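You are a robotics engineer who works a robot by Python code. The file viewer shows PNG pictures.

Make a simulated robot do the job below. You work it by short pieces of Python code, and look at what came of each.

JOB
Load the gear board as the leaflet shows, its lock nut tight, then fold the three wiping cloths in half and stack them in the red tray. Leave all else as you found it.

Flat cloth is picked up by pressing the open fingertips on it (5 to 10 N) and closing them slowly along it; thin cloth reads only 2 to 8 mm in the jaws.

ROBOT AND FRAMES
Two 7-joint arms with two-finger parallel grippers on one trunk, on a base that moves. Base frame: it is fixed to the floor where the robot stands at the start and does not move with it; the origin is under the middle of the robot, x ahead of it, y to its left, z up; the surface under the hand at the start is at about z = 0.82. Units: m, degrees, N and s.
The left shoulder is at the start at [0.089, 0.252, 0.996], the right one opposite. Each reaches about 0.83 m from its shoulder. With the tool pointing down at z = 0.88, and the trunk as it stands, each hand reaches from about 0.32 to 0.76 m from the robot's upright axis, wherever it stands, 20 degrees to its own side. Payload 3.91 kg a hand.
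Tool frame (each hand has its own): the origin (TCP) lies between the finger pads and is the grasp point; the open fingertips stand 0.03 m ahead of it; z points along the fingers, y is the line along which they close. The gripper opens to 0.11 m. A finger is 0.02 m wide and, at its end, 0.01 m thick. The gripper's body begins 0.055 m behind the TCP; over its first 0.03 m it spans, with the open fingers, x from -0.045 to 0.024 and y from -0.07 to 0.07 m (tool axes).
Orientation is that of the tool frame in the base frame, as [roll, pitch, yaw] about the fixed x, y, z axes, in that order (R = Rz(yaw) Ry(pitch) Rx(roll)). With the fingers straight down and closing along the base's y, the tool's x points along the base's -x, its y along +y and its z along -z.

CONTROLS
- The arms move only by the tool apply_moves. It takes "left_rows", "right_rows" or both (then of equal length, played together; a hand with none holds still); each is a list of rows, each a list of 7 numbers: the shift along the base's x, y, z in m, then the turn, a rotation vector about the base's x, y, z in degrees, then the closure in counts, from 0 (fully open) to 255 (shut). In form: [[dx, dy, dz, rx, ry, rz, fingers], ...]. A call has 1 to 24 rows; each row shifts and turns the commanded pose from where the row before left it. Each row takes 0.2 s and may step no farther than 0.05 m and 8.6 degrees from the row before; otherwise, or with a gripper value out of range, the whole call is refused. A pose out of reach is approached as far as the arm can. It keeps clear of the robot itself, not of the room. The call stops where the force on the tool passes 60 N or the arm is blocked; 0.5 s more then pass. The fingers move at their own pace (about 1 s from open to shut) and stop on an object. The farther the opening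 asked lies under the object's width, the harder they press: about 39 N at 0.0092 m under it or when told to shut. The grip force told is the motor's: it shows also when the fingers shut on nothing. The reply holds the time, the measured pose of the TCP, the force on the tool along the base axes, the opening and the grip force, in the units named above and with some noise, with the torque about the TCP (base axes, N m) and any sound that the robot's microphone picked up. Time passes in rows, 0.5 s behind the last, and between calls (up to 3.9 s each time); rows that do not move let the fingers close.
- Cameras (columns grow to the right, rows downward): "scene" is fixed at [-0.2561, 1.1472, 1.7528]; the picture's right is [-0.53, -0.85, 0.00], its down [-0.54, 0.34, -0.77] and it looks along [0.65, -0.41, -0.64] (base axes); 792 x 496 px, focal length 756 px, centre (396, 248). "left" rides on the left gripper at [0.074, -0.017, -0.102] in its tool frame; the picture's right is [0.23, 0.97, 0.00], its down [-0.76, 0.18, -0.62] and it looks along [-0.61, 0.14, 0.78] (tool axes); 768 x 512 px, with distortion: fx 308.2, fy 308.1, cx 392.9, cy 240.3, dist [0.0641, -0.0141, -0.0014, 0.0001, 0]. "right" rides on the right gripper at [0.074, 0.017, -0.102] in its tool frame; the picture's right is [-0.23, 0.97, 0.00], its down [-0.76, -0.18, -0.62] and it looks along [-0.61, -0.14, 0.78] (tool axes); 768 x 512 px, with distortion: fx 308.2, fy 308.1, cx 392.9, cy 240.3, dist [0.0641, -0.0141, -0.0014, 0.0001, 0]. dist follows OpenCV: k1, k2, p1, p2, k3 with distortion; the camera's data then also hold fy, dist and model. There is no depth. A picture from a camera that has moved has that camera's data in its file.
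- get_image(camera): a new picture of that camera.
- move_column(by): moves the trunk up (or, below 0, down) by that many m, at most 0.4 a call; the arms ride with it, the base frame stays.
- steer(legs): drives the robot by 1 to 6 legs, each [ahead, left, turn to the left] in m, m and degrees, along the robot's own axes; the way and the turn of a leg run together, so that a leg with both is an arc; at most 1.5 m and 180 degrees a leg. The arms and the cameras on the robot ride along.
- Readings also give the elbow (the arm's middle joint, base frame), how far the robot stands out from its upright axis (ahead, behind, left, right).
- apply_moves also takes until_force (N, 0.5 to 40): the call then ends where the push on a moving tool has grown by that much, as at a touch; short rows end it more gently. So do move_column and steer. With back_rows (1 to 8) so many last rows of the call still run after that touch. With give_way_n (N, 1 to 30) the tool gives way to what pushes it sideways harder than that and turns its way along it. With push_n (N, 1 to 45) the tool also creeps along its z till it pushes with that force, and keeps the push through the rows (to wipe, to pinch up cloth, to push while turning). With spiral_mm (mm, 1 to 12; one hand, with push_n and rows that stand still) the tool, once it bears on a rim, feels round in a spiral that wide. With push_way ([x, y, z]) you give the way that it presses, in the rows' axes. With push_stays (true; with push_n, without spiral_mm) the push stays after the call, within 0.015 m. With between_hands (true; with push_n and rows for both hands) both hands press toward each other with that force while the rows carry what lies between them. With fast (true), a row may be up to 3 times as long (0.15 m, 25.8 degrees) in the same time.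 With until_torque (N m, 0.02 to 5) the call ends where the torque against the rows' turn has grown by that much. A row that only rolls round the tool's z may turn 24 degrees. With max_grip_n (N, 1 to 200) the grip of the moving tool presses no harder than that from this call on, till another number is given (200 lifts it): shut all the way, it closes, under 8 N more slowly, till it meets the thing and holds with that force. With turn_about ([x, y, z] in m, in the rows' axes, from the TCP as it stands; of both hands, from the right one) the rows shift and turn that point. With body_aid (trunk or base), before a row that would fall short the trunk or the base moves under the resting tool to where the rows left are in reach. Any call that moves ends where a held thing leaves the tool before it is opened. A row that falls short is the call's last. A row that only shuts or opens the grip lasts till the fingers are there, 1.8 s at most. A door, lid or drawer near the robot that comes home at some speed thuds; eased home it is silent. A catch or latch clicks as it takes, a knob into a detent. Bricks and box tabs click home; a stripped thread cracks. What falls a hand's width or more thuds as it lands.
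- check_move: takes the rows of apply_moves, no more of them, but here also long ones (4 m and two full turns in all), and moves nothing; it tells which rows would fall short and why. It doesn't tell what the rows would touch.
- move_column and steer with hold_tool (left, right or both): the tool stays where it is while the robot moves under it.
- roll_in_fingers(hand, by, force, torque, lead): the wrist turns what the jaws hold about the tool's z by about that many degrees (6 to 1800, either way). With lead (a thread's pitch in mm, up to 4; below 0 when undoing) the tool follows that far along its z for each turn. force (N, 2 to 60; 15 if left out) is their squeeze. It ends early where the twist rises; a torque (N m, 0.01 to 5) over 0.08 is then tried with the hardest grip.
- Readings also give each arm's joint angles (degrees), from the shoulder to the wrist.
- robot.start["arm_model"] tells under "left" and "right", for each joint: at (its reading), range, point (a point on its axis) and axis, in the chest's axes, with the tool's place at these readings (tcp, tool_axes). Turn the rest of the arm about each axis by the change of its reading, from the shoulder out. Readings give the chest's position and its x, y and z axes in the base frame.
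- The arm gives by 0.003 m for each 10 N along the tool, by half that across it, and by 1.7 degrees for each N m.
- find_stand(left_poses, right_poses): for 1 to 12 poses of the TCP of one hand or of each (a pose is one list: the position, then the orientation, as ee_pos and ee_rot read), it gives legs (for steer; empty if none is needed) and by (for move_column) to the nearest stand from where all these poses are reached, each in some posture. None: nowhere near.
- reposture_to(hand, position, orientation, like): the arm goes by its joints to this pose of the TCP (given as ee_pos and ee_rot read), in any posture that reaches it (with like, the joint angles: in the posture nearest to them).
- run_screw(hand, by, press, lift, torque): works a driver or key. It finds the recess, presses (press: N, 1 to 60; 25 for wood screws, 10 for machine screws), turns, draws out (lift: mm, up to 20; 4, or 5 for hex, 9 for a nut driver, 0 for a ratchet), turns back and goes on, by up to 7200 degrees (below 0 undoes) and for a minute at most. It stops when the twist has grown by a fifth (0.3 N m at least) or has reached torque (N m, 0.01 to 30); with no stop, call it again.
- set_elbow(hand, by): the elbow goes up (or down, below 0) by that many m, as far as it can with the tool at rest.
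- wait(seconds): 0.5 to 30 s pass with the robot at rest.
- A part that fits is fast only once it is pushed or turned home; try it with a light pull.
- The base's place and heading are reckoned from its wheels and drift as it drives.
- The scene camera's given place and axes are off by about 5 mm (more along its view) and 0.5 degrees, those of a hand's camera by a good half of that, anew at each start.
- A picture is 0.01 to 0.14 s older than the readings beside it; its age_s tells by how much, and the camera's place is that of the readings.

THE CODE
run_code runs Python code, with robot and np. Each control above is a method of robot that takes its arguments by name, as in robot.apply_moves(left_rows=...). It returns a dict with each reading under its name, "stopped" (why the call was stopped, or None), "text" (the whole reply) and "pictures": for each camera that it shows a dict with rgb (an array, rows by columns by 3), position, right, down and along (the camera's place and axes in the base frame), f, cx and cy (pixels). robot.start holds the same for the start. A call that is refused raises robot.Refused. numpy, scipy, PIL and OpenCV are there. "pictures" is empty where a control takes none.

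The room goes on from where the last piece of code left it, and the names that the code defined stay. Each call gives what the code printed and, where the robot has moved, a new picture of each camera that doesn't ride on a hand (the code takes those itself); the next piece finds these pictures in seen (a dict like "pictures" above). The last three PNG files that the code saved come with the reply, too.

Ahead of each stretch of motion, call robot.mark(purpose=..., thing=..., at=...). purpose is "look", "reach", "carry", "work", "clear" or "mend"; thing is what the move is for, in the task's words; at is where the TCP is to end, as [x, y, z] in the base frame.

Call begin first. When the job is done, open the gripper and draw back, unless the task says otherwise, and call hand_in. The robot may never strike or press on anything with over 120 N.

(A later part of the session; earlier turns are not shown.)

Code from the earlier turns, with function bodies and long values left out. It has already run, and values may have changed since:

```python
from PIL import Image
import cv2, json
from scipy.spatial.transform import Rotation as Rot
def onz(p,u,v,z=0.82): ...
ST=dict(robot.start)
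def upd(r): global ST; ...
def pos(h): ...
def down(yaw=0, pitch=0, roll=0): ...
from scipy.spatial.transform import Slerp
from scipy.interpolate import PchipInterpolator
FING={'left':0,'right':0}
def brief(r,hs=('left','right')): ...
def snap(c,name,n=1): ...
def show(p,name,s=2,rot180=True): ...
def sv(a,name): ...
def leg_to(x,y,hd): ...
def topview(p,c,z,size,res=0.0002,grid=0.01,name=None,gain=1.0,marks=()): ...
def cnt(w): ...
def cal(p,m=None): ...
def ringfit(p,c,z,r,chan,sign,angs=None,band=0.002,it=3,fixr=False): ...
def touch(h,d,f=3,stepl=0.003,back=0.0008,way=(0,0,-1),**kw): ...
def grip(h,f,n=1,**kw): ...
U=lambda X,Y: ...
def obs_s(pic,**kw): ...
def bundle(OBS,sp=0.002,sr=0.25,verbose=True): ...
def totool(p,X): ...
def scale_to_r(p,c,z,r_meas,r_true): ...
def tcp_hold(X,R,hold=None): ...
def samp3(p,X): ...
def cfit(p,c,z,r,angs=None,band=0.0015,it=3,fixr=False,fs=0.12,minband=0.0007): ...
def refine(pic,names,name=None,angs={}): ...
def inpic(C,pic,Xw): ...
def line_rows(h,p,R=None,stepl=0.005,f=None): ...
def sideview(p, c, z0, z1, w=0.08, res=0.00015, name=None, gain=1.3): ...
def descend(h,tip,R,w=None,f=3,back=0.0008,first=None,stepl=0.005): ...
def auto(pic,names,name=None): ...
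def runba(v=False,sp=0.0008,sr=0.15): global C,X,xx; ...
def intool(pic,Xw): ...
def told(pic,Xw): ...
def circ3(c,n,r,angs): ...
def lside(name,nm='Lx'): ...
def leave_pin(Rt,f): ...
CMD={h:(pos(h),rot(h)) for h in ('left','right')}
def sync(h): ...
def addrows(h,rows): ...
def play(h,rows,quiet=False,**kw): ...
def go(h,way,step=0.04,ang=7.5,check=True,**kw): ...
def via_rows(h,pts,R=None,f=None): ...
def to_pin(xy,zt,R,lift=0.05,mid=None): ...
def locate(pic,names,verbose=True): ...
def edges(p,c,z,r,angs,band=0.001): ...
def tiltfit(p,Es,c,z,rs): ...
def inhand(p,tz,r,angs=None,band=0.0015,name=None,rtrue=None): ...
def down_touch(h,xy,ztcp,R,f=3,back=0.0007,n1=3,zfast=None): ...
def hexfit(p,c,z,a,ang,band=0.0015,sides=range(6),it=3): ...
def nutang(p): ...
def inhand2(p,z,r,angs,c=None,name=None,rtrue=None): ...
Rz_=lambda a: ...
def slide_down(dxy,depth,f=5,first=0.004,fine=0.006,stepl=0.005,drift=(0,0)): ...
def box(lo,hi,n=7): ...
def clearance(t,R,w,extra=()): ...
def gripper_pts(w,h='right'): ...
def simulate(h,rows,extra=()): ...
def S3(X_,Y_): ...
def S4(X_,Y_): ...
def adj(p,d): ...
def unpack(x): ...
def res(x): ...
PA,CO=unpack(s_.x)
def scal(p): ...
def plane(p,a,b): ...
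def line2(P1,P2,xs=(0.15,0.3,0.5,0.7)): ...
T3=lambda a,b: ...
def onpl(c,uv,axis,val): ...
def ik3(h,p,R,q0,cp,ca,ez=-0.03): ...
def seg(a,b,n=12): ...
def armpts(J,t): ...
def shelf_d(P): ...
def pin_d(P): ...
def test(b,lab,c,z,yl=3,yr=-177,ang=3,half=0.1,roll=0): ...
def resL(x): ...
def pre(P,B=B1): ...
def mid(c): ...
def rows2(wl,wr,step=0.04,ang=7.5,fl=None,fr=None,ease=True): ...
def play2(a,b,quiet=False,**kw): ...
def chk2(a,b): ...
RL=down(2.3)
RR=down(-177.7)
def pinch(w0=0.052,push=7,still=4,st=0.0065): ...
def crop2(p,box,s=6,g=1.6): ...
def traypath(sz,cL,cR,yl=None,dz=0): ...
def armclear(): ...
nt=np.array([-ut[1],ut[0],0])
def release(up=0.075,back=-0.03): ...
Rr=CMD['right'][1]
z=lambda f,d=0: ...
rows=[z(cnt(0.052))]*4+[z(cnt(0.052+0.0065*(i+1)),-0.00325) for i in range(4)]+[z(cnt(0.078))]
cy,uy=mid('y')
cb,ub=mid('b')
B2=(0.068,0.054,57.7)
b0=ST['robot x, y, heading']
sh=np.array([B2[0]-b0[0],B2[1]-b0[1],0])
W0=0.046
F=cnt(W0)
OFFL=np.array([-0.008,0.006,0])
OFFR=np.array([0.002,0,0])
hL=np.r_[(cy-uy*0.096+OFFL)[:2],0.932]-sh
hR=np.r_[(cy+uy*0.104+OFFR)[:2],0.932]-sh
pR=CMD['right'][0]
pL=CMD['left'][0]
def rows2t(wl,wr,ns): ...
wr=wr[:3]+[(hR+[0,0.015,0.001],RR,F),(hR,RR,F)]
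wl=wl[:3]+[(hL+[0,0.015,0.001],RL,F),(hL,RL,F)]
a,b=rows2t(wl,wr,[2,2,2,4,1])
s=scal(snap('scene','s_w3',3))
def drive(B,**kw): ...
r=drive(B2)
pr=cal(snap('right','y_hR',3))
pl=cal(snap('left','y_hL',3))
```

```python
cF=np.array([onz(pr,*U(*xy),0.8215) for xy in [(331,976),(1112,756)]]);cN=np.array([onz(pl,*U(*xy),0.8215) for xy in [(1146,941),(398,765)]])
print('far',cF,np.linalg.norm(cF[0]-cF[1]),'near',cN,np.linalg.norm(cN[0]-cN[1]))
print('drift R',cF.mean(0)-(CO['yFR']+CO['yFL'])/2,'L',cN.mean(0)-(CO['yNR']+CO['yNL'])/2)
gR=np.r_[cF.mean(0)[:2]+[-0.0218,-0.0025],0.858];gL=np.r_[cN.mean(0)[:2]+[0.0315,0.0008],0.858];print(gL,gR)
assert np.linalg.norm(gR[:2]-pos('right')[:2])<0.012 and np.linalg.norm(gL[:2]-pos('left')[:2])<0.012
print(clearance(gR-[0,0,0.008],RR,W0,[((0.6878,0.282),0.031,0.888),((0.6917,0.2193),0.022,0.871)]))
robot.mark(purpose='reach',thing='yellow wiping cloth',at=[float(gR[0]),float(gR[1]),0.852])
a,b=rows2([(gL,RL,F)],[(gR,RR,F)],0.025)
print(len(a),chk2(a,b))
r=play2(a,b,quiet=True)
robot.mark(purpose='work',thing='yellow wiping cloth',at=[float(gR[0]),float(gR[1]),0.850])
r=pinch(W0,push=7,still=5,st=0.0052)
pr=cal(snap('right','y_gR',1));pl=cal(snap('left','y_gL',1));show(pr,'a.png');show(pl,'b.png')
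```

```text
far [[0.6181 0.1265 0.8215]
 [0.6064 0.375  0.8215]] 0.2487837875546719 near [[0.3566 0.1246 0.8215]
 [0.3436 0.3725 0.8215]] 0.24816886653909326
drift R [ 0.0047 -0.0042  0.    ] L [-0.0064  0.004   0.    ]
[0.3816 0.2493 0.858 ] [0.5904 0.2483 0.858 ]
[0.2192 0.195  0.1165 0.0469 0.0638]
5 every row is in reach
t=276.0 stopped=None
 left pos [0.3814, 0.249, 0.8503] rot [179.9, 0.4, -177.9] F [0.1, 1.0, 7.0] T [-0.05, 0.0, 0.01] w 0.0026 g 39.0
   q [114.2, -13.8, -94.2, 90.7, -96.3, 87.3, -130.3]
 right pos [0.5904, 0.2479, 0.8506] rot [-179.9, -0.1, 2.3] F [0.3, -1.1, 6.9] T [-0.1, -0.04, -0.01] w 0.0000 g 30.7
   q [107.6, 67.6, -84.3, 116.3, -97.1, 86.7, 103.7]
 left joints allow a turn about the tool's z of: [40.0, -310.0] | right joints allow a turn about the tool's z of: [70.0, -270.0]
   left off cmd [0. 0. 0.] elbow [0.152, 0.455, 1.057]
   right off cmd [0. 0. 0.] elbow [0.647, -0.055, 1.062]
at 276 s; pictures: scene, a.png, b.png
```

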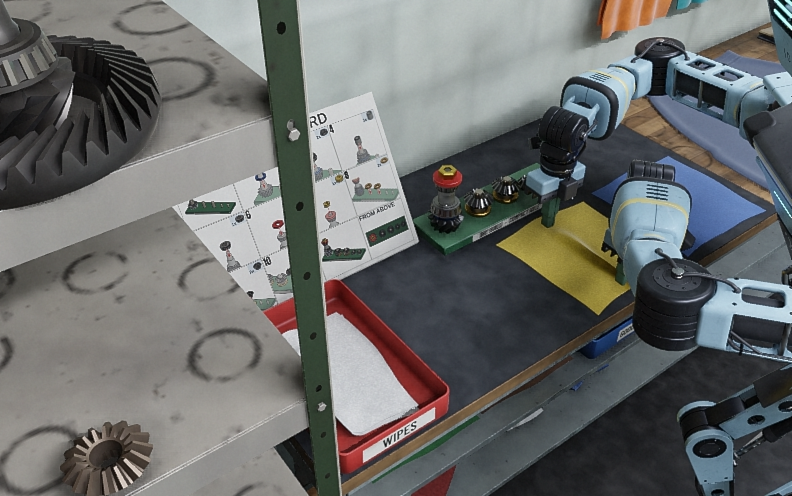

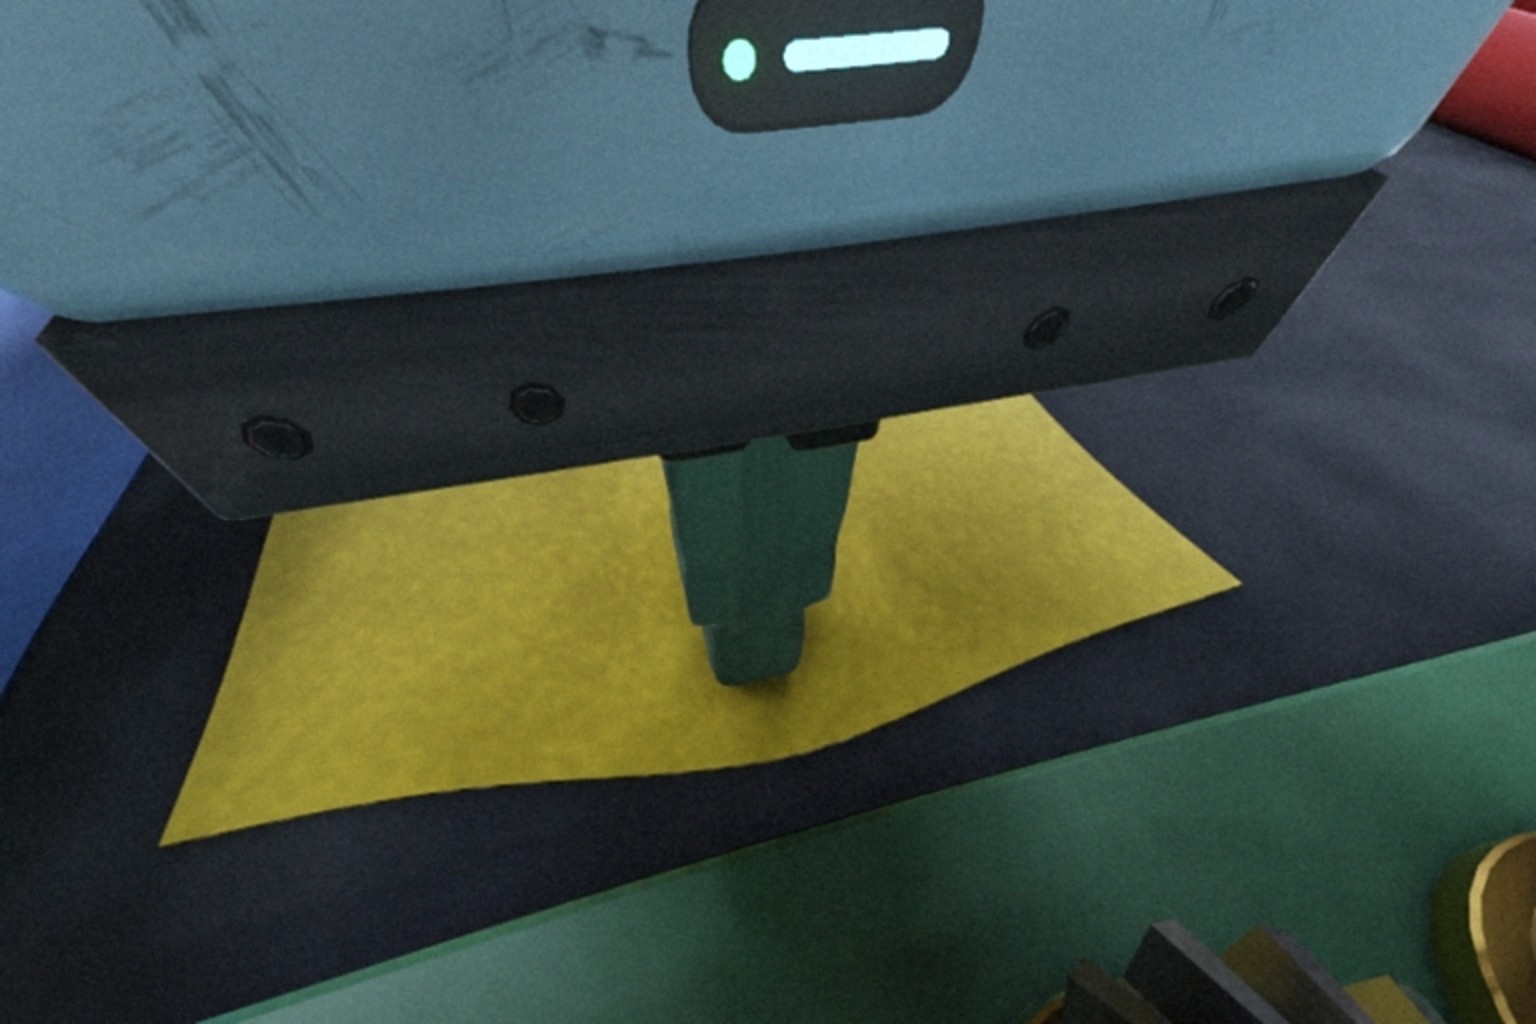

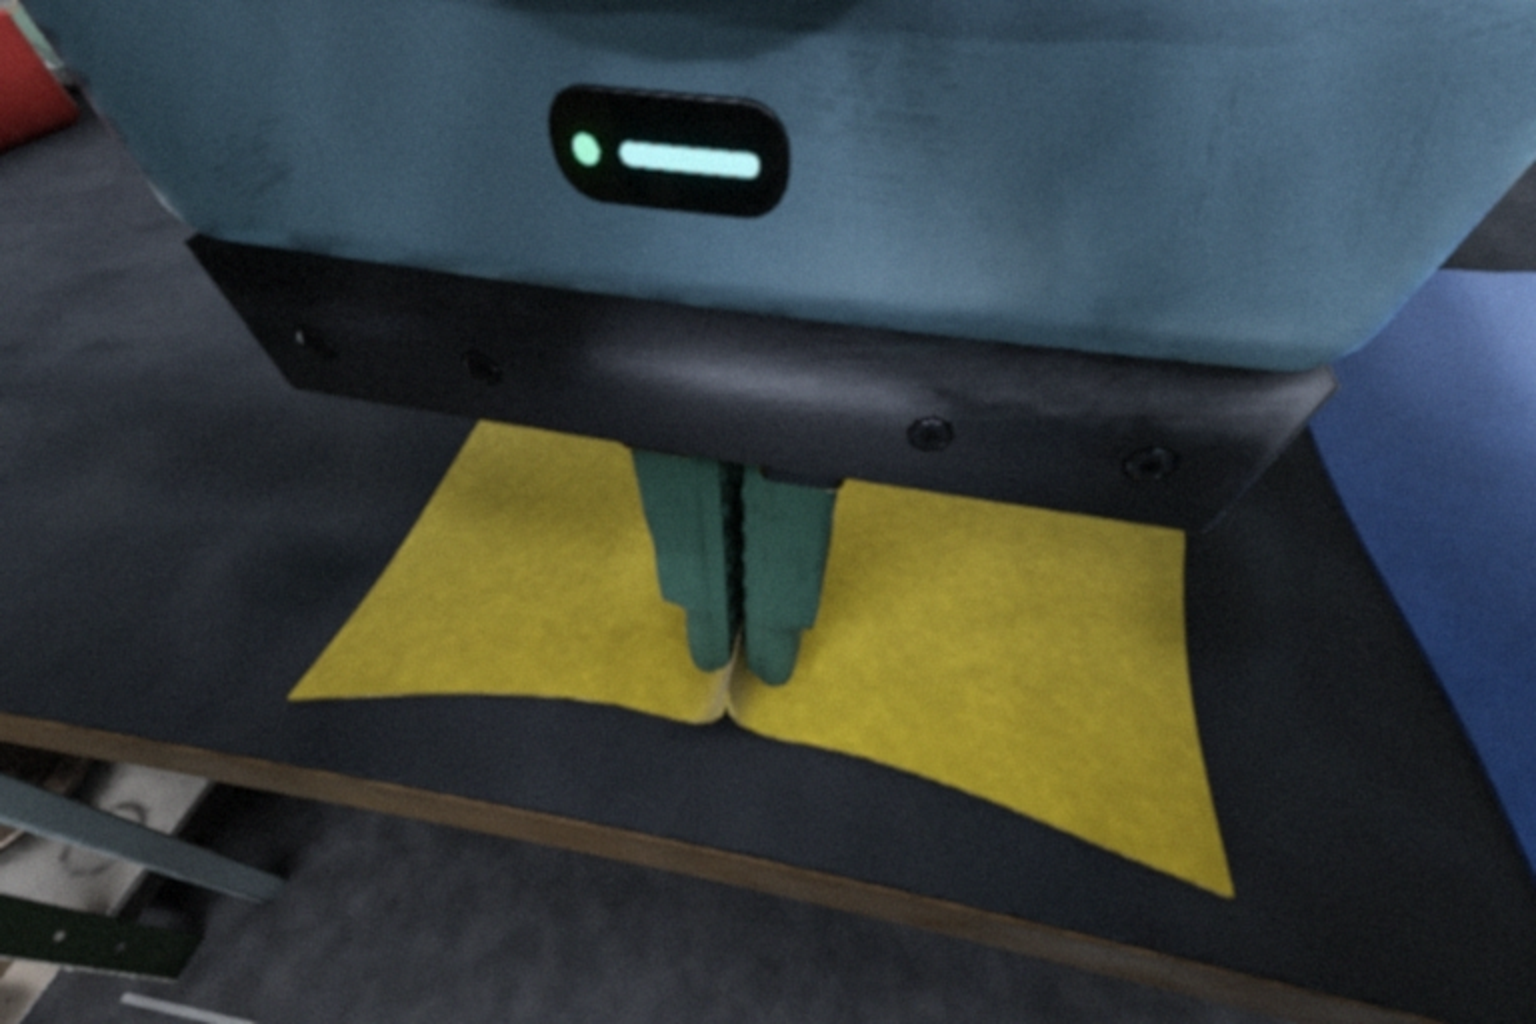

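```python
cF2=np.array([onz(pr,*U(*xy),0.8215) for xy in [(159,847),(1242,583)]]);print(cF2,cF2.mean(0)-cF.mean(0))
robot.mark(purpose='mend',thing='yellow wiping cloth',at=[float(gR[0]),float(gR[1]),0.850])
dy=float(np.clip((cF2.mean(0)-cF.mean(0))[1],-0.004,0.004))
W1=0.060
r=play('right',[[0,0,0.007,0,0,0,255.],[0,dy,0.0,0,0,0,cnt(W1)],[0,0,0,0,0,0,cnt(W1)]],quiet=True);print(pos('right'),ST['right_width'])
zz_=lambda f:[0.0]*6+[float(f)]
rows=[zz_(cnt(W1))]*5+[zz_(cnt(w)) for w in np.arange(W1-0.005,0.004,-0.005)]+[zz_(255)]*2
r=play('right',rows,push_n=9)
pr=cal(snap('right','y_gR',1));pl=cal(snap('left','y_gL',1));show(pr,'a.png');show(pl,'b.png')
```

```text
[[0.6096 0.1311 0.8215]
 [0.5972 0.372  0.8215]] [-0.0088  0.0008  0.    ]
[0.5899 0.2489 0.8556] 0.0597
t=288.1 stopped=None
 right pos [0.5903, 0.249, 0.8505] rot [-180.0, 0.0, 2.0] F [0.0, -1.3, 8.2] T [-0.14, -0.04, 0.0] w 0.0067 g 4.7
   q [107.0, 67.3, -83.5, 116.0, -97.1, 87.0, 103.9]
 right joints allow a turn about the tool's z of: [70.0, -270.0]
   off cmd [0. 0. 0.] [0. 0. 0.]
at 288 s; pictures: scene, a.png, b.png
```

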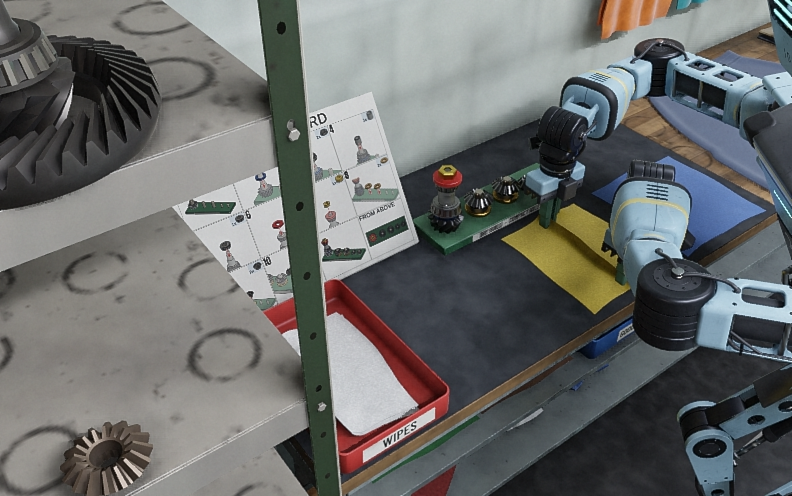

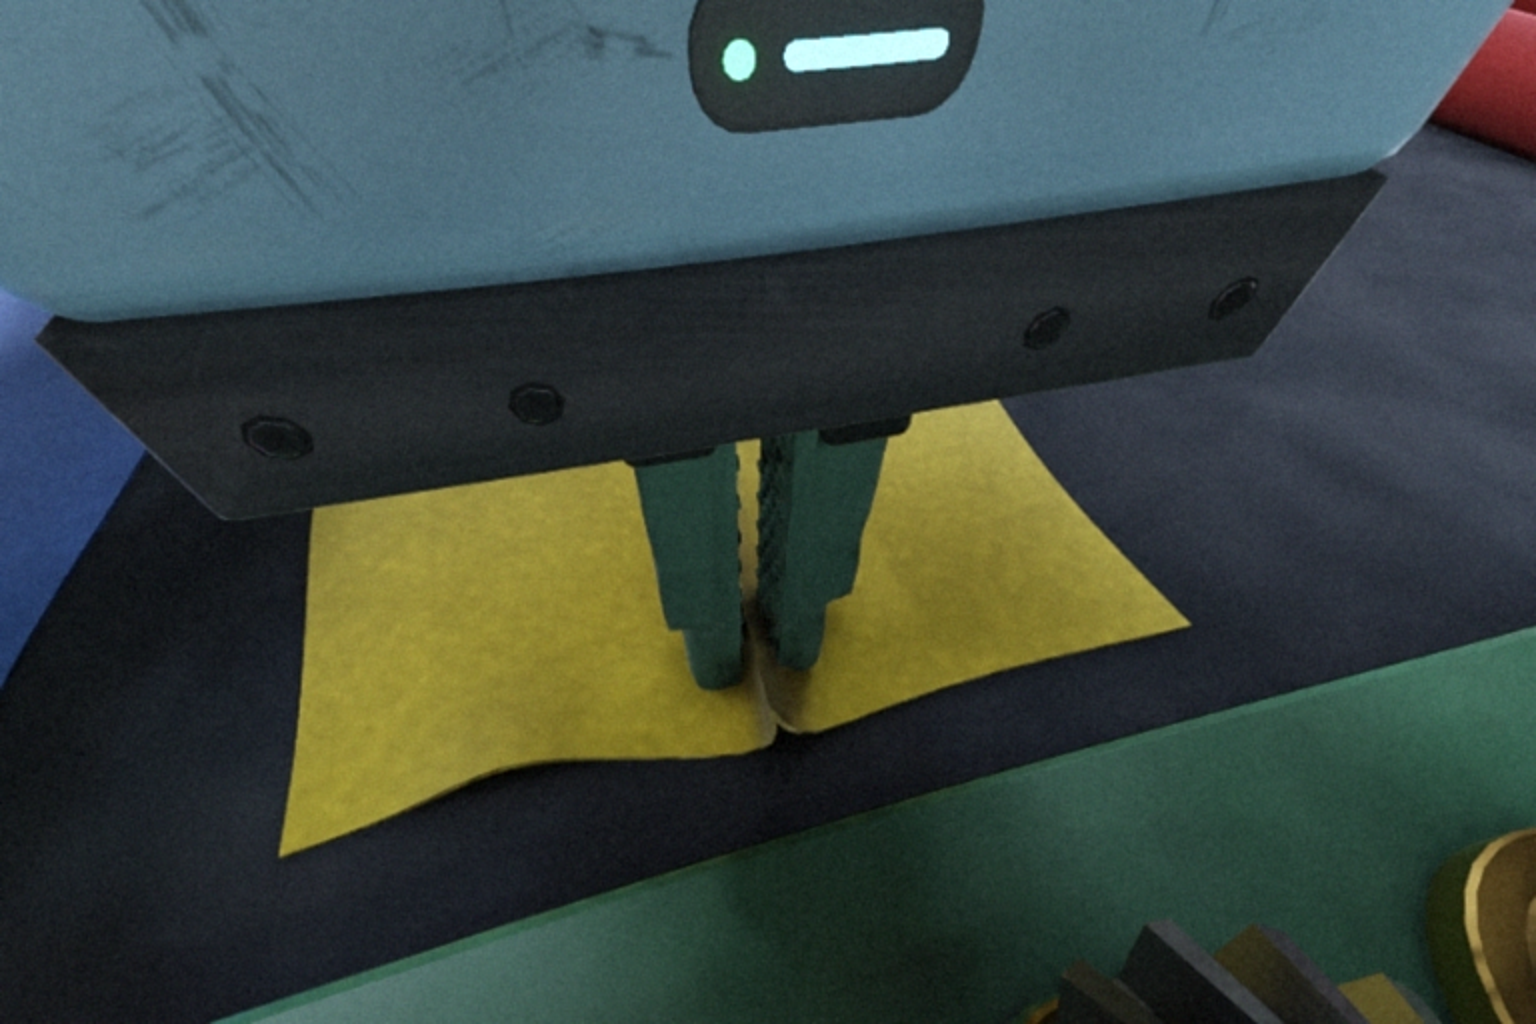

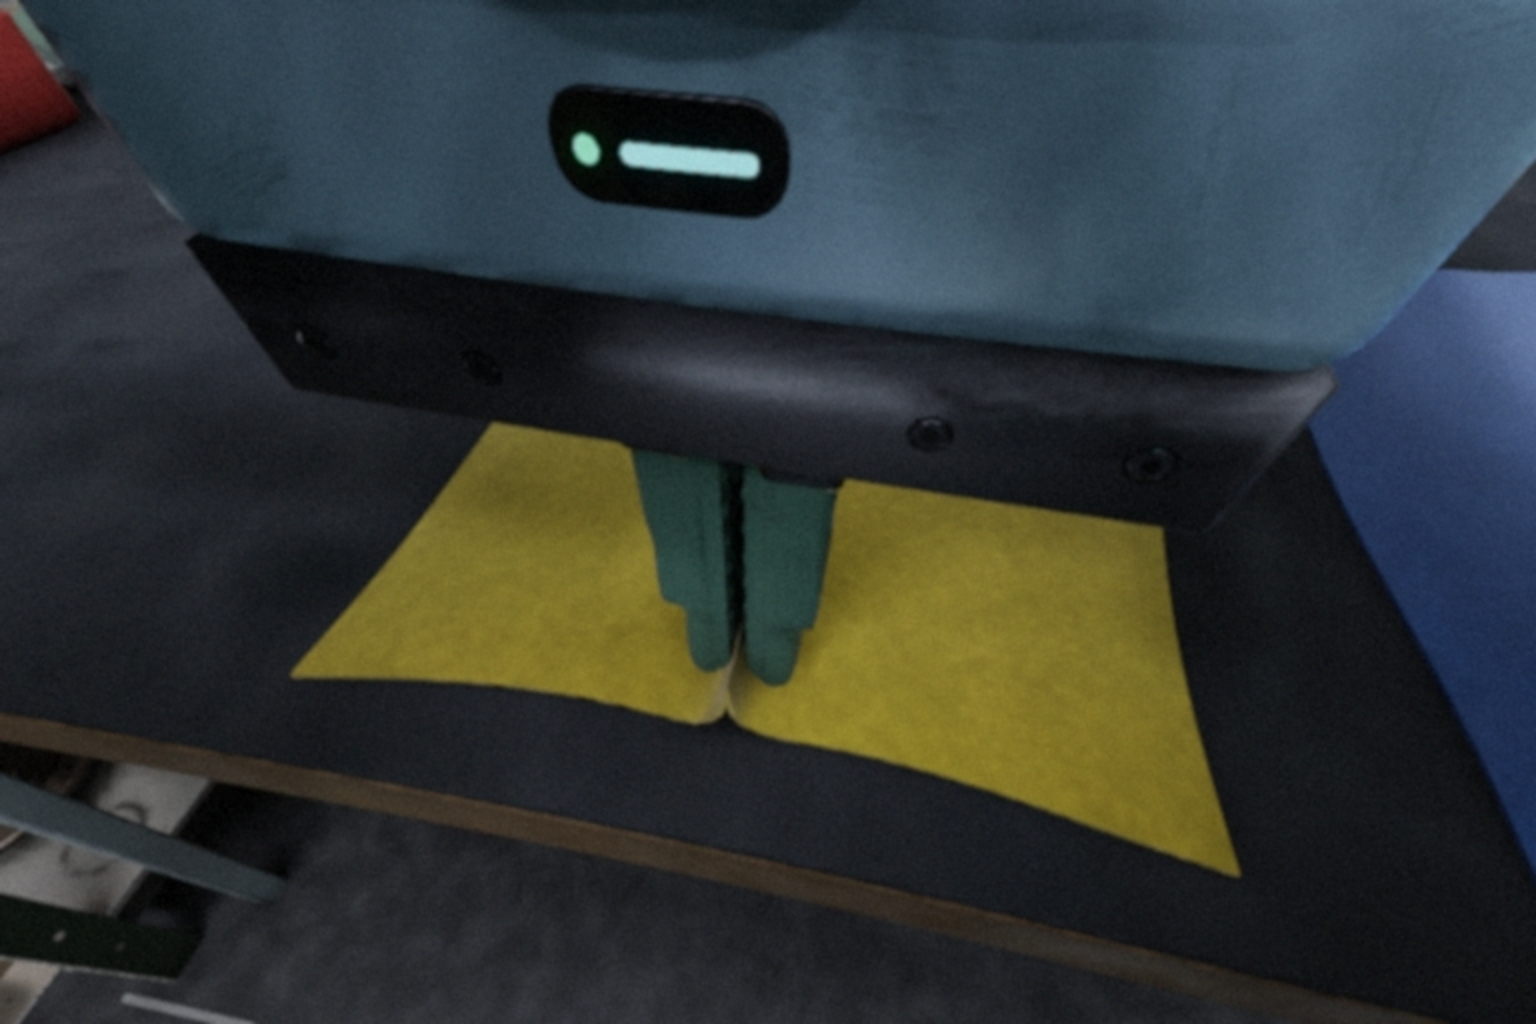

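```python
print(r['text'][-600:])
r=play('right',[zz_(255)]);print(r['text'][-400:]);print(r['left_width'],r['left_gripper_force'],r['left_ft_force'])
pr=cal(snap('right','y_gR',2));sv(crop2(pr,(620,540,920,800)),'a.png')
cF3=np.array([onz(pr,*U(*xy),0.8215) for xy in [(279,857),(1191,625)]]);print(cF3)
```

```text
[-180.0, 0.0, 2.0]
right_ft_force: [0.0, -1.3, 8.2]
right_mean force: [-0.17, -2.02, 8.67]
right_torque: [-0.14, -0.04, 0.0]
right_width: 0.0067
right_gripper_force: 4.7
right_joint angles: [107.0, 67.3, -83.5, 116.0, -97.1, 87.0, 103.9]
right_elbow: [0.6472, -0.054, 1.0599]
right joints allow a turn about the tool's z of: [70.0, -270.0]
trunk travel left (down, up): [-0.357, 0.158]
robot x, y, heading: [0.0656, 0.0528, 57.4]
stands out: [0.51, 0.3, 0.32, 0.62]
chest position: [0.0932, 0.0982, 1.1027]
chest axes: [[0.4657, 0.7275, -0.5038], [-0.8423, 0.539, -0.0004], [0.2712, 0.4245, 0.8638]]
t=288.4 stopped=None
 right pos [0.5903, 0.2489, 0.8505] rot [-180.0, 0.0, 2.0] F [-0.2, -1.5, 8.3] T [-0.12, -0.06, 0.0] w 0.0067 g 4.9
   q [107.0, 67.3, -83.5, 116.0, -97.1, 87.0, 103.9]
 right joints allow a turn about the tool's z of: [70.0, -270.0]
   off cmd [ 0.  -0.1  0. ] [0. 0. 0.]
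7.3, -83.5, 116.0, -97.1, 87.0, 103.9]
right_elbow: [0.6472, -0.054, 1.0599]
right joints allow a turn about the tool's z of: [70.0, -270.0]
trunk travel left (down, up): [-0.357, 0.158]
robot x, y, heading: [0.0656, 0.0528, 57.4]
stands out: [0.51, 0.3, 0.32, 0.62]
chest position: [0.0932, 0.0981, 1.1027]
chest axes: [[0.4657, 0.7275, -0.5038], [-0.8423, 0.539, -0.0004], [0.2712, 0.4245, 0.8638]]
0.0026 39.1 [0.3, 1.1, 6.8]
[[0.6156 0.1537 0.8215]
 [0.6062 0.3533 0.8215]]
at 288 s; pictures: scene, a.png
```

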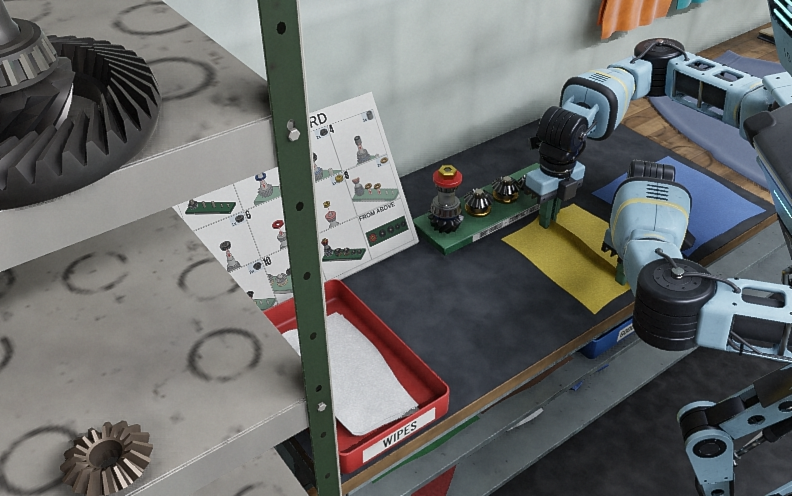

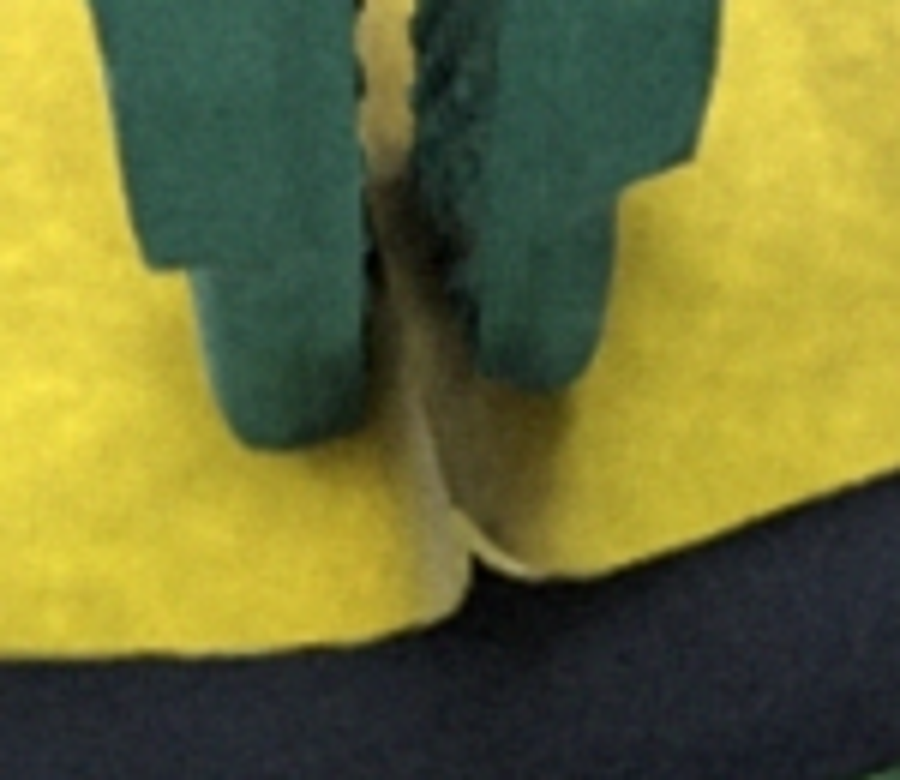

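```python
r=play('right',[zz_(255)]*2,max_grip_n=200)
if r['right_gripper_force']<15:
    r=play('right',[zz_(246),zz_(255)])
print(r['text'][-200:])
```

```text
t=288.9 stopped=None
 right pos [0.5903, 0.2489, 0.8505] rot [-180.0, 0.0, 2.0] F [-0.4, -1.4, 8.4] T [-0.13, -0.09, 0.0] w 0.0067 g 5.2
   q [107.0, 67.3, -83.5, 116.0, -97.1, 87.0, 103.9]
 right joints allow a turn about the tool's z of: [70.0, -270.0]
   off cmd [ 0.  -0.1  0. ] [0. 0. 0.]
t=290.4 stopped=None
 right pos [0.5904, 0.2492, 0.8508] rot [-180.0, -0.1, 2.0] F [0.4, 0.9, 2.0] T [-0.02, -0.01, 0.01] w 0.0026 g 38.8
   q [107.0, 67.4, -83.4, 116.1, -97.2, 87.1, 104.0]
 right joints allow a turn about the tool's z of: [70.0, -270.0]
   off cmd [0.1 0.2 0.3] [ 0.  -0.1 -0. ]
eading: [0.0656, 0.0528, 57.4]
stands out: [0.51, 0.3, 0.32, 0.62]
chest position: [0.0936, 0.0985, 1.1027]
chest axes: [[0.4656, 0.7274, -0.5041], [-0.8423, 0.539, -0.0003], [0.2715, 0.4248, 0.8636]]
at 290 s; pictures: scene
```

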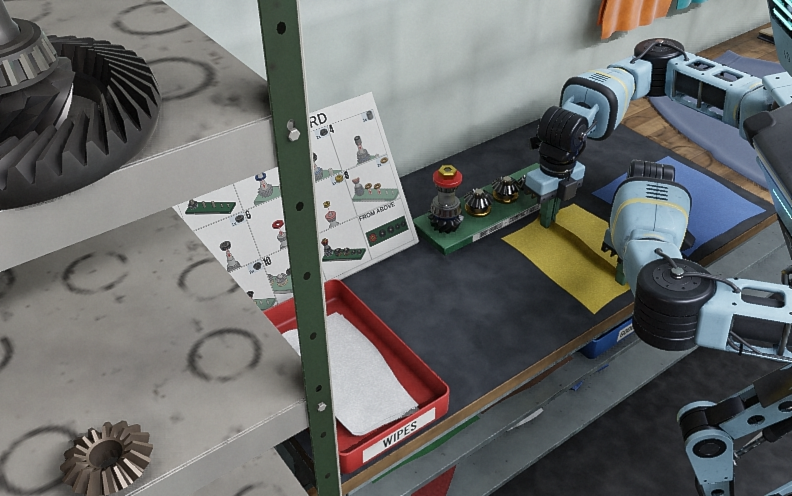

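```python
pL=CMD['left'][0].copy();pR=CMD['right'][0].copy()
robot.mark(purpose='work',thing='yellow wiping cloth',at=[0.590,0.269,1.0])
a,b=rows2([(pL+[0.0003,0,0.092],RL,255),(pL+[0.0003,0.02,0.152],RL,255)],[(pR+[-0.0005,0,0.09],RR,255),(pR+[-0.0007,0.02,0.150],RR,255)],0.025)
print(len(a),chk2(a,b))
r=play2(a,b)
pr=cal(snap('right','y_lR',1));pl=cal(snap('left','y_lL',1));show(pr,'a.png');show(pl,'b.png')
```

```text
8 every row is in reach
t=292.5 stopped=None
 left pos [0.3823, 0.2697, 0.9994] rot [-180.0, -0.3, -177.3] F [0.5, 0.3, 0.1] T [-0.05, 0.06, -0.01] w 0.0026 g 39.4
   q [130.0, -12.1, -81.6, 88.2, -80.6, 96.8, -133.2]
 right pos [0.5899, 0.2689, 0.9964] rot [-180.0, 0.1, 2.5] F [0.1, 0.1, 0.4] T [-0.02, 0.01, -0.01] w 0.0026 g 39.6
   q [122.0, 62.3, -75.2, 111.2, -83.1, 104.8, 104.8]
 left joints allow a turn about the tool's z of: [40.0, -50.0] | right joints allow a turn about the tool's z of: [60.0, -270.0]
   left off cmd [ 0.6  0.7 -2.9] elbow [0.144, 0.46, 1.1488]
   right off cmd [ 0.3 -0.1 -4.1] elbow [0.6501, -0.022, 1.104]
at 293 s; pictures: scene, a.png, b.png
```

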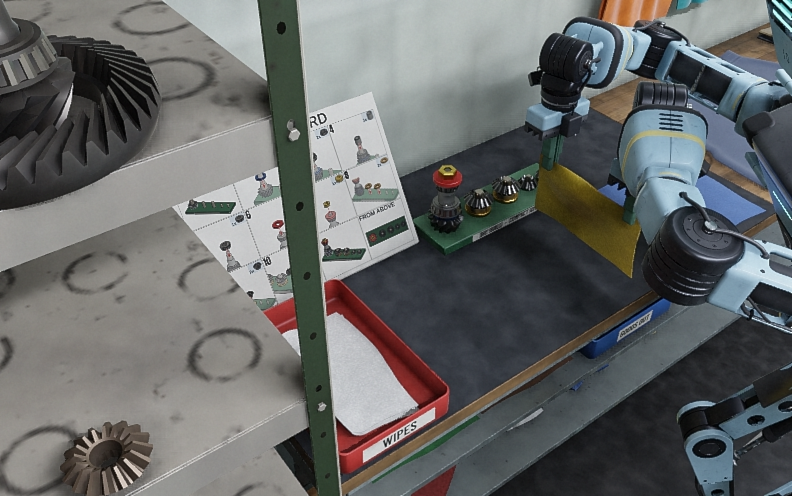

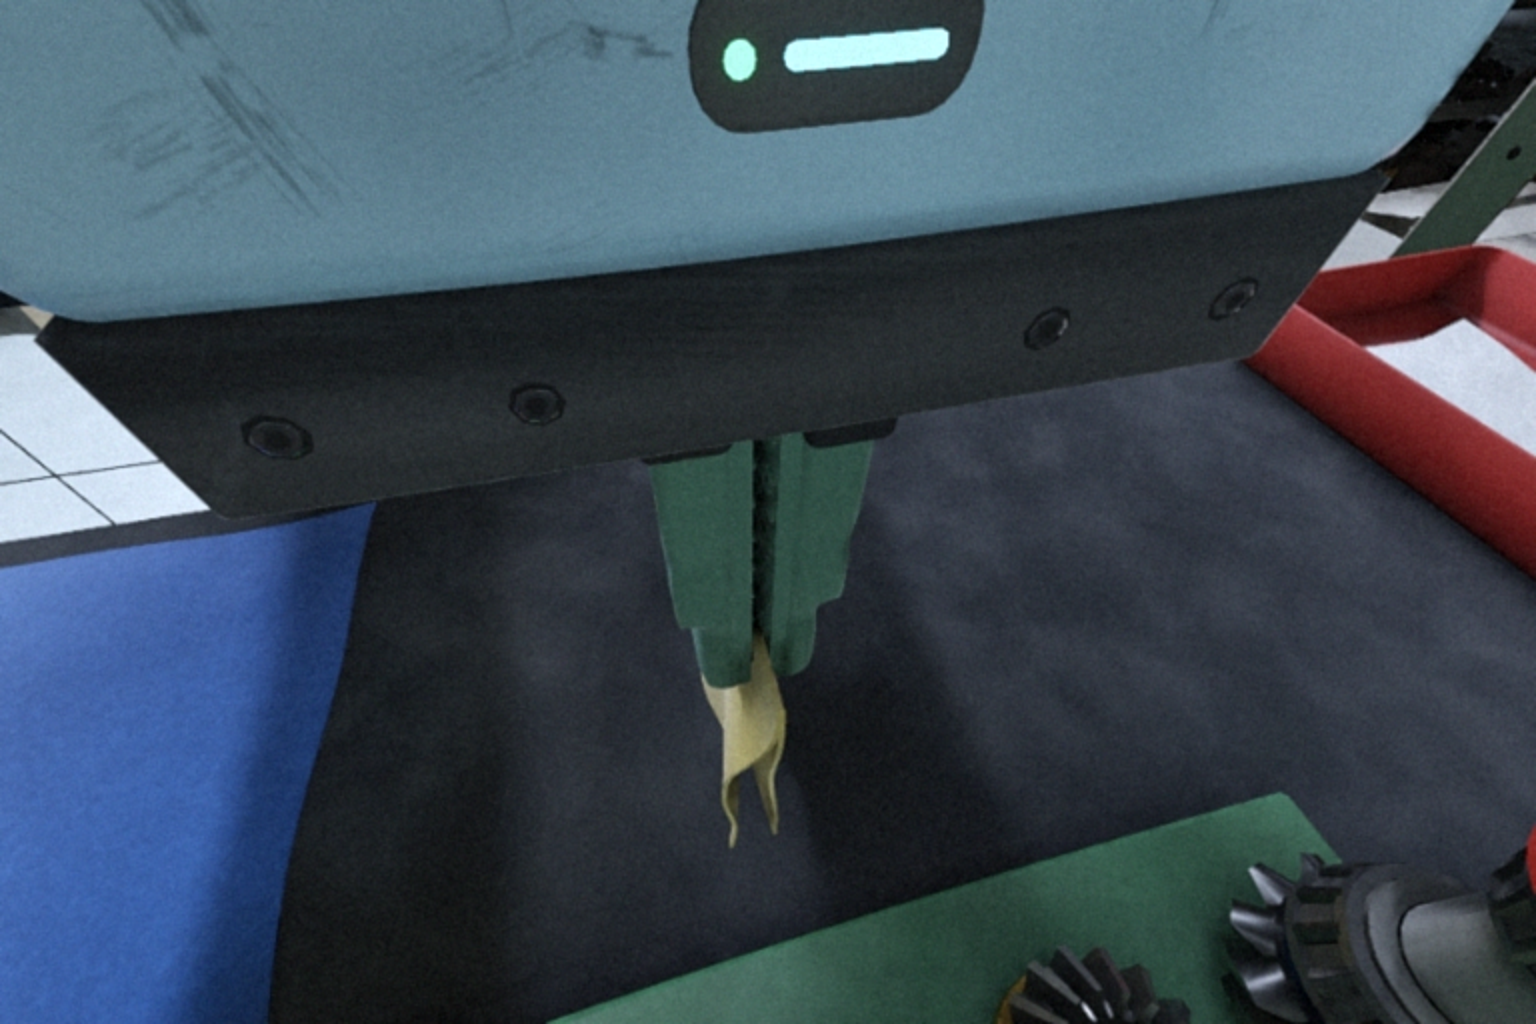

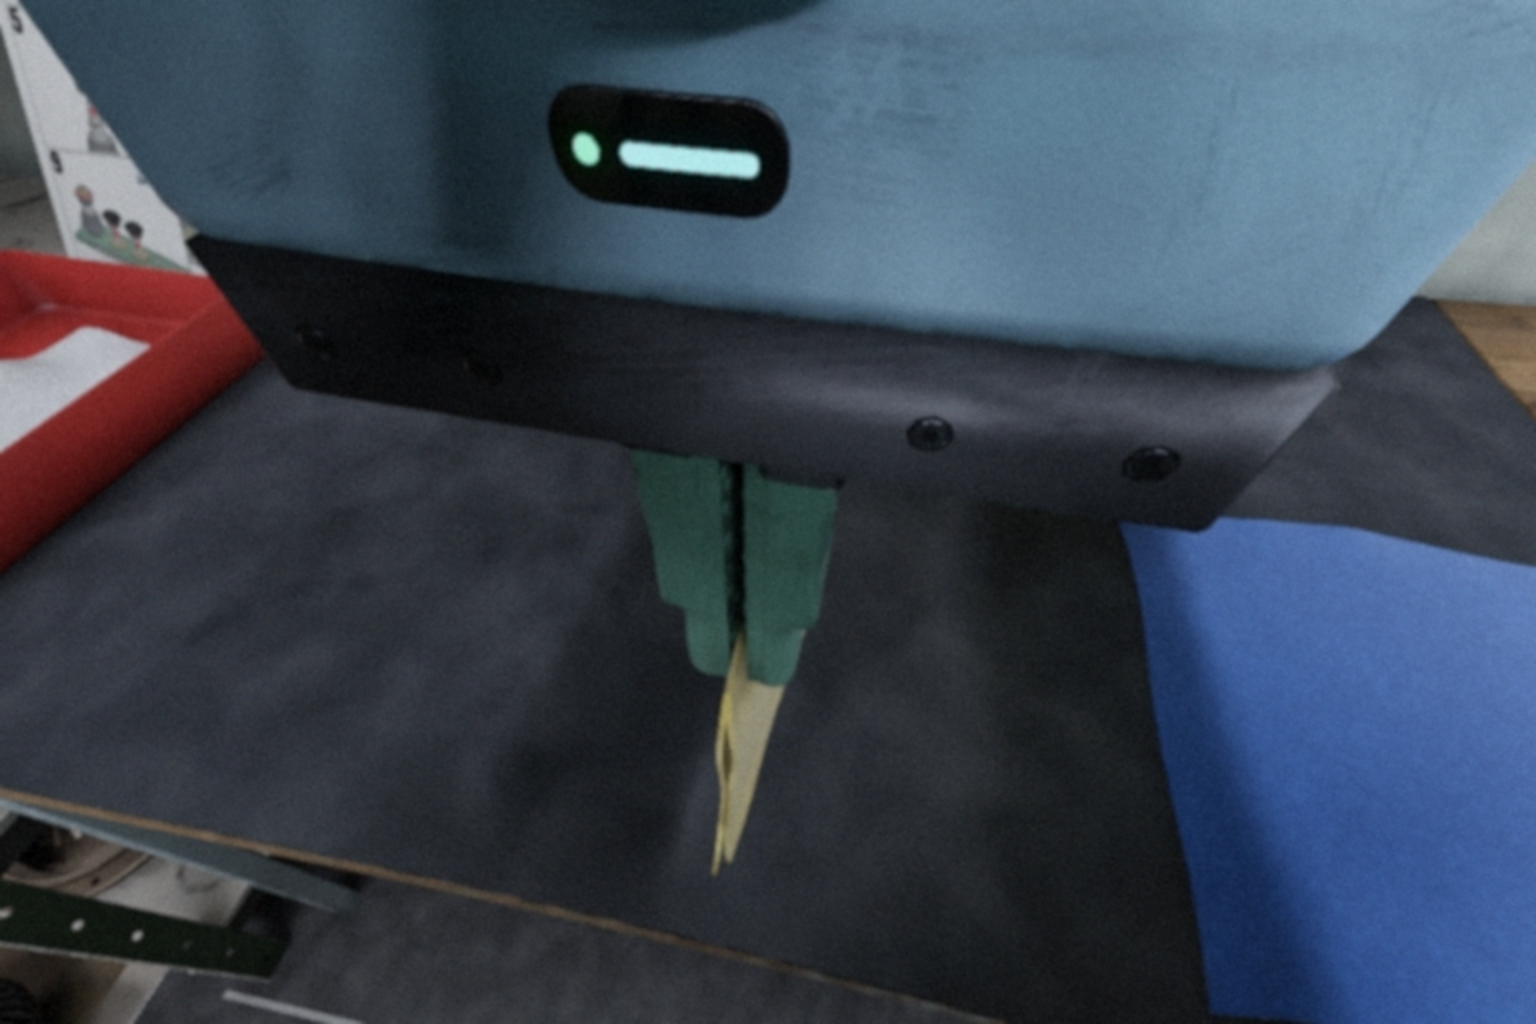

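```python
robot.mark(purpose='carry',thing='yellow wiping cloth',at=[0.564,0.826,0.869])
BT=(0.050,0.332,57.7)
r=drive(BT)
pr=cal(snap('right','y_tR',2));pl=cal(snap('left','y_tL',2))
def traycmp(pr,pl,name='a.png'):
    out=[]
    for p_,ref,c in ((pr,'w_lR',(0.52,0.79)),(pl,'w_lL',(0.40,0.79))):
        A=topview(p_,c,0.867,(0.26,0.26),0.0005,0,None,1.3);B=topview(cal(ref),c,0.867,(0.26,0.26),0.0005,0,None,1.3)
        M=np.stack([A[...,0],B[...,0],B[...,0]],2);out.append(M)
    sv(cv2.resize(np.concatenate(out,1),None,fx=1.5,fy=1.5),name)
a=topview(pr,(0.47,0.80),0.867,(0.40,0.30),0.0005,0.02,None,1.2);b=topview(pl,(0.47,0.80),0.867,(0.40,0.30),0.0005,0.02,None,1.5)
sv(np.concatenate([a,b],1),'b.png');traycmp(pr,pl)
```

```text
t=294.9 stopped=None
 left pos [0.3692, 0.5499, 0.9995] rot [-180.0, -0.3, -177.6] F [0.4, 0.1, 0.3] T [-0.02, 0.03, 0.01] w 0.0026 g 39.0
   q [129.9, -12.1, -81.5, 88.2, -80.6, 96.8, -133.2]
 right pos [0.5774, 0.5484, 0.9962] rot [179.9, 0.1, 2.2] F [0.2, 0.2, 0.0] T [-0.03, 0.02, -0.01] w 0.0026 g 38.9
   q [122.0, 62.3, -75.2, 111.2, -83.1, 104.8, 104.8]
 
[0.051, 0.3365, 57.4]
at 295 s; pictures: scene, b.png, a.png
```

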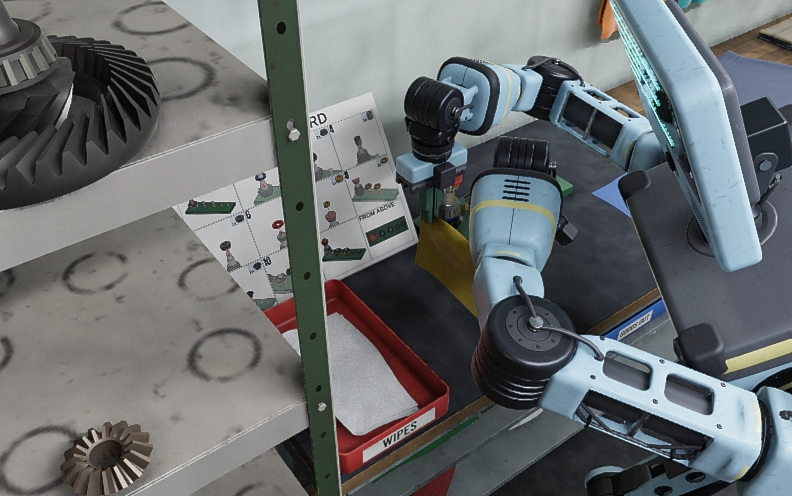

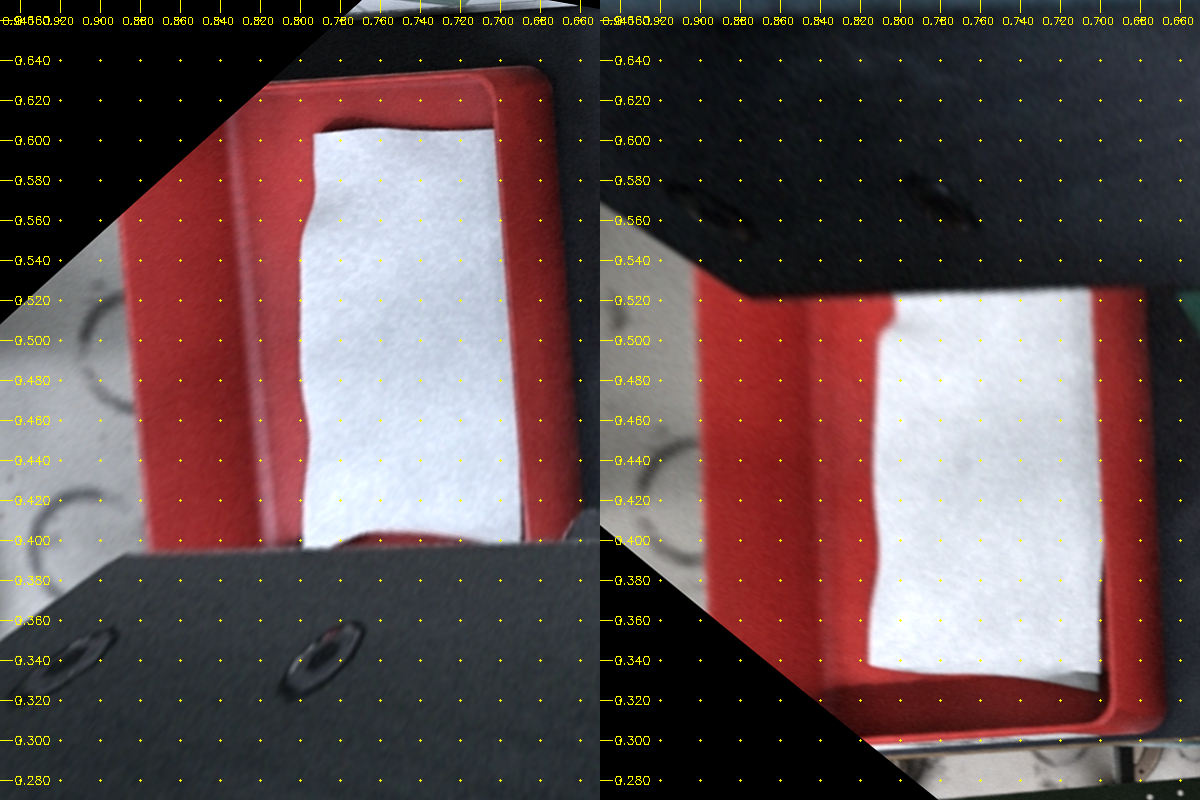

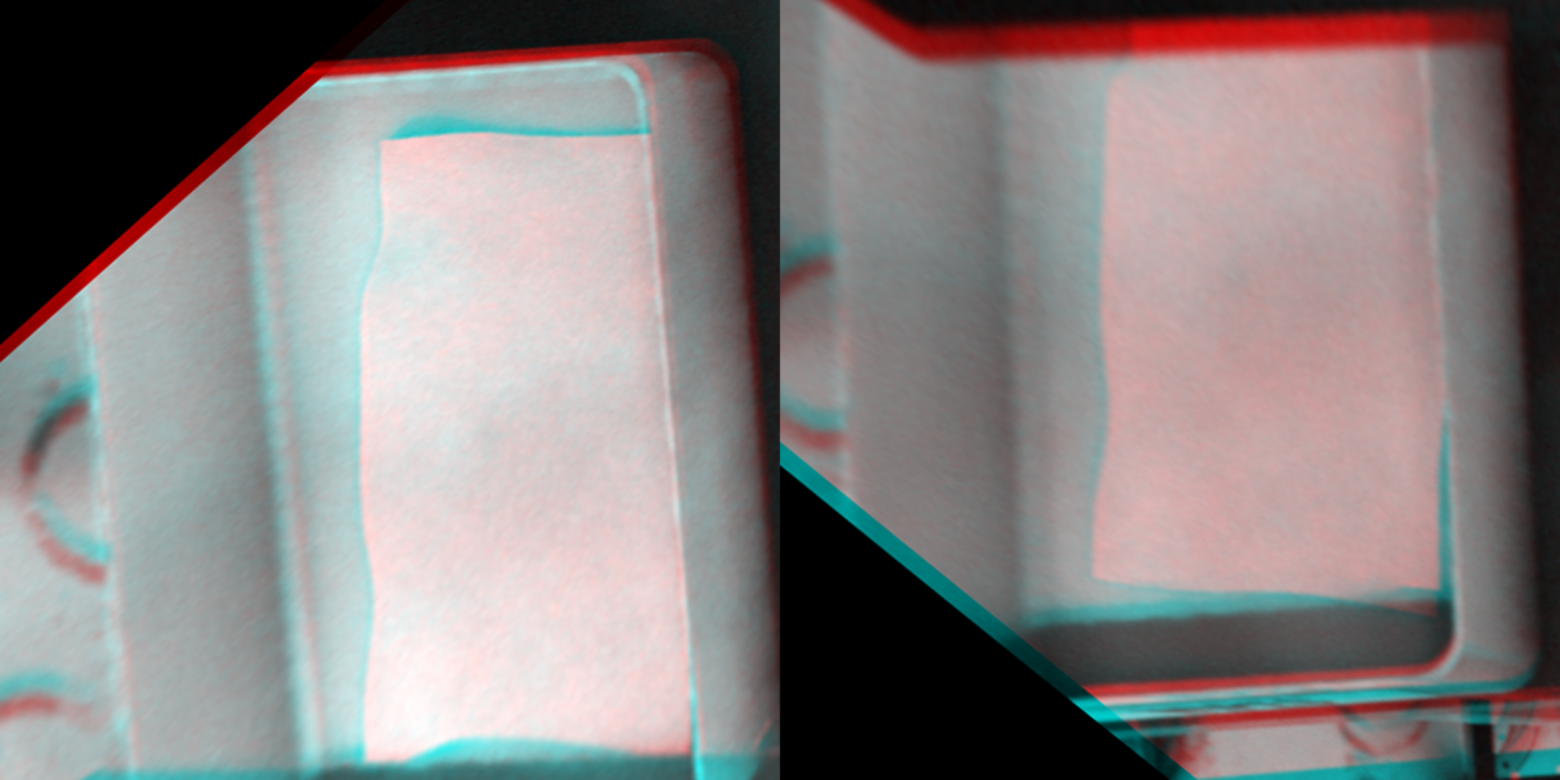

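```python
def lay(dxy,dz):
    d=np.linalg.norm((CMD['right'][0]-CMD['left'][0])[:2])-0.0003
    c=(np.array([0.360,0.7965])+[0.566,0.7985])/2+dxy;u=np.array([0.206,0.002]);u/=np.linalg.norm(u)
    SZ=[(-0.135,0.953),(-0.07,0.932),(-0.035,0.903),(-0.005,0.872+dz/2),(0.016,0.848+dz),(0.026,0.838+dz),(0.029,0.835+dz)]
    wl,wr=traypath(SZ,c-u*d/2,c+u*d/2,[3,5,8,10,12,13,13])
    return rows2t(wl,wr,[4,3,3,4,3,2,1])
a,b=lay(np.array([0.0045,-0.001]),0.004);print(np.linalg.norm(np.array(b)[:,:3],axis=1).round(3),chk2(a,b))
r=play2(a,b);armclear()
pr=cal(snap('right','y_dR',1));pl=cal(snap('left','y_dL',1));show(pr,'a.png');show(pl,'b.png')
```

```text
[0.032 0.03  0.028 0.026 0.025 0.024 0.02  0.017 0.015 0.014 0.012 0.01  0.01  0.01  0.011 0.011 0.009 0.008 0.006 0.004] every row is in reach
t=301.1 stopped=None
 left pos [0.3617, 0.8244, 0.8691] rot [-179.9, 0.0, -167.0] F [0.1, 0.3, 0.7] T [-0.1, 0.0, -0.05] w 0.0026 g 39.0
   q [116.8, 6.4, -90.2, 67.3, -93.0, 88.0, -163.1]
 right pos [0.5693, 0.8261, 0.8691] rot [179.9, 0.0, 3.9] F [0.4, -0.1, 0.6] T [-0.06, 0.05, -0.01] w 0.0026 g 39.5
   q [115.2, 8.7, -82.5, 34.5, -98.4, 89.7, 78.6]
 left joints allow a turn about the tool's z of: [0.0, -330.0] | right joints allow a turn about the tool's z of: [90.0, -250.0]
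   left off cmd [ 0.  -0.1  0.1] elbow [0.054, 0.8157, 1.0709]
   right off cmd [-0.3 -0.4  0.1] elbow [0.4999, 0.5259, 1.066]
left arm axis to shelf 0.102 trunk [0.0805, 0.3805, 1.1018]
at 301 s; pictures: scene, a.png, b.png
```

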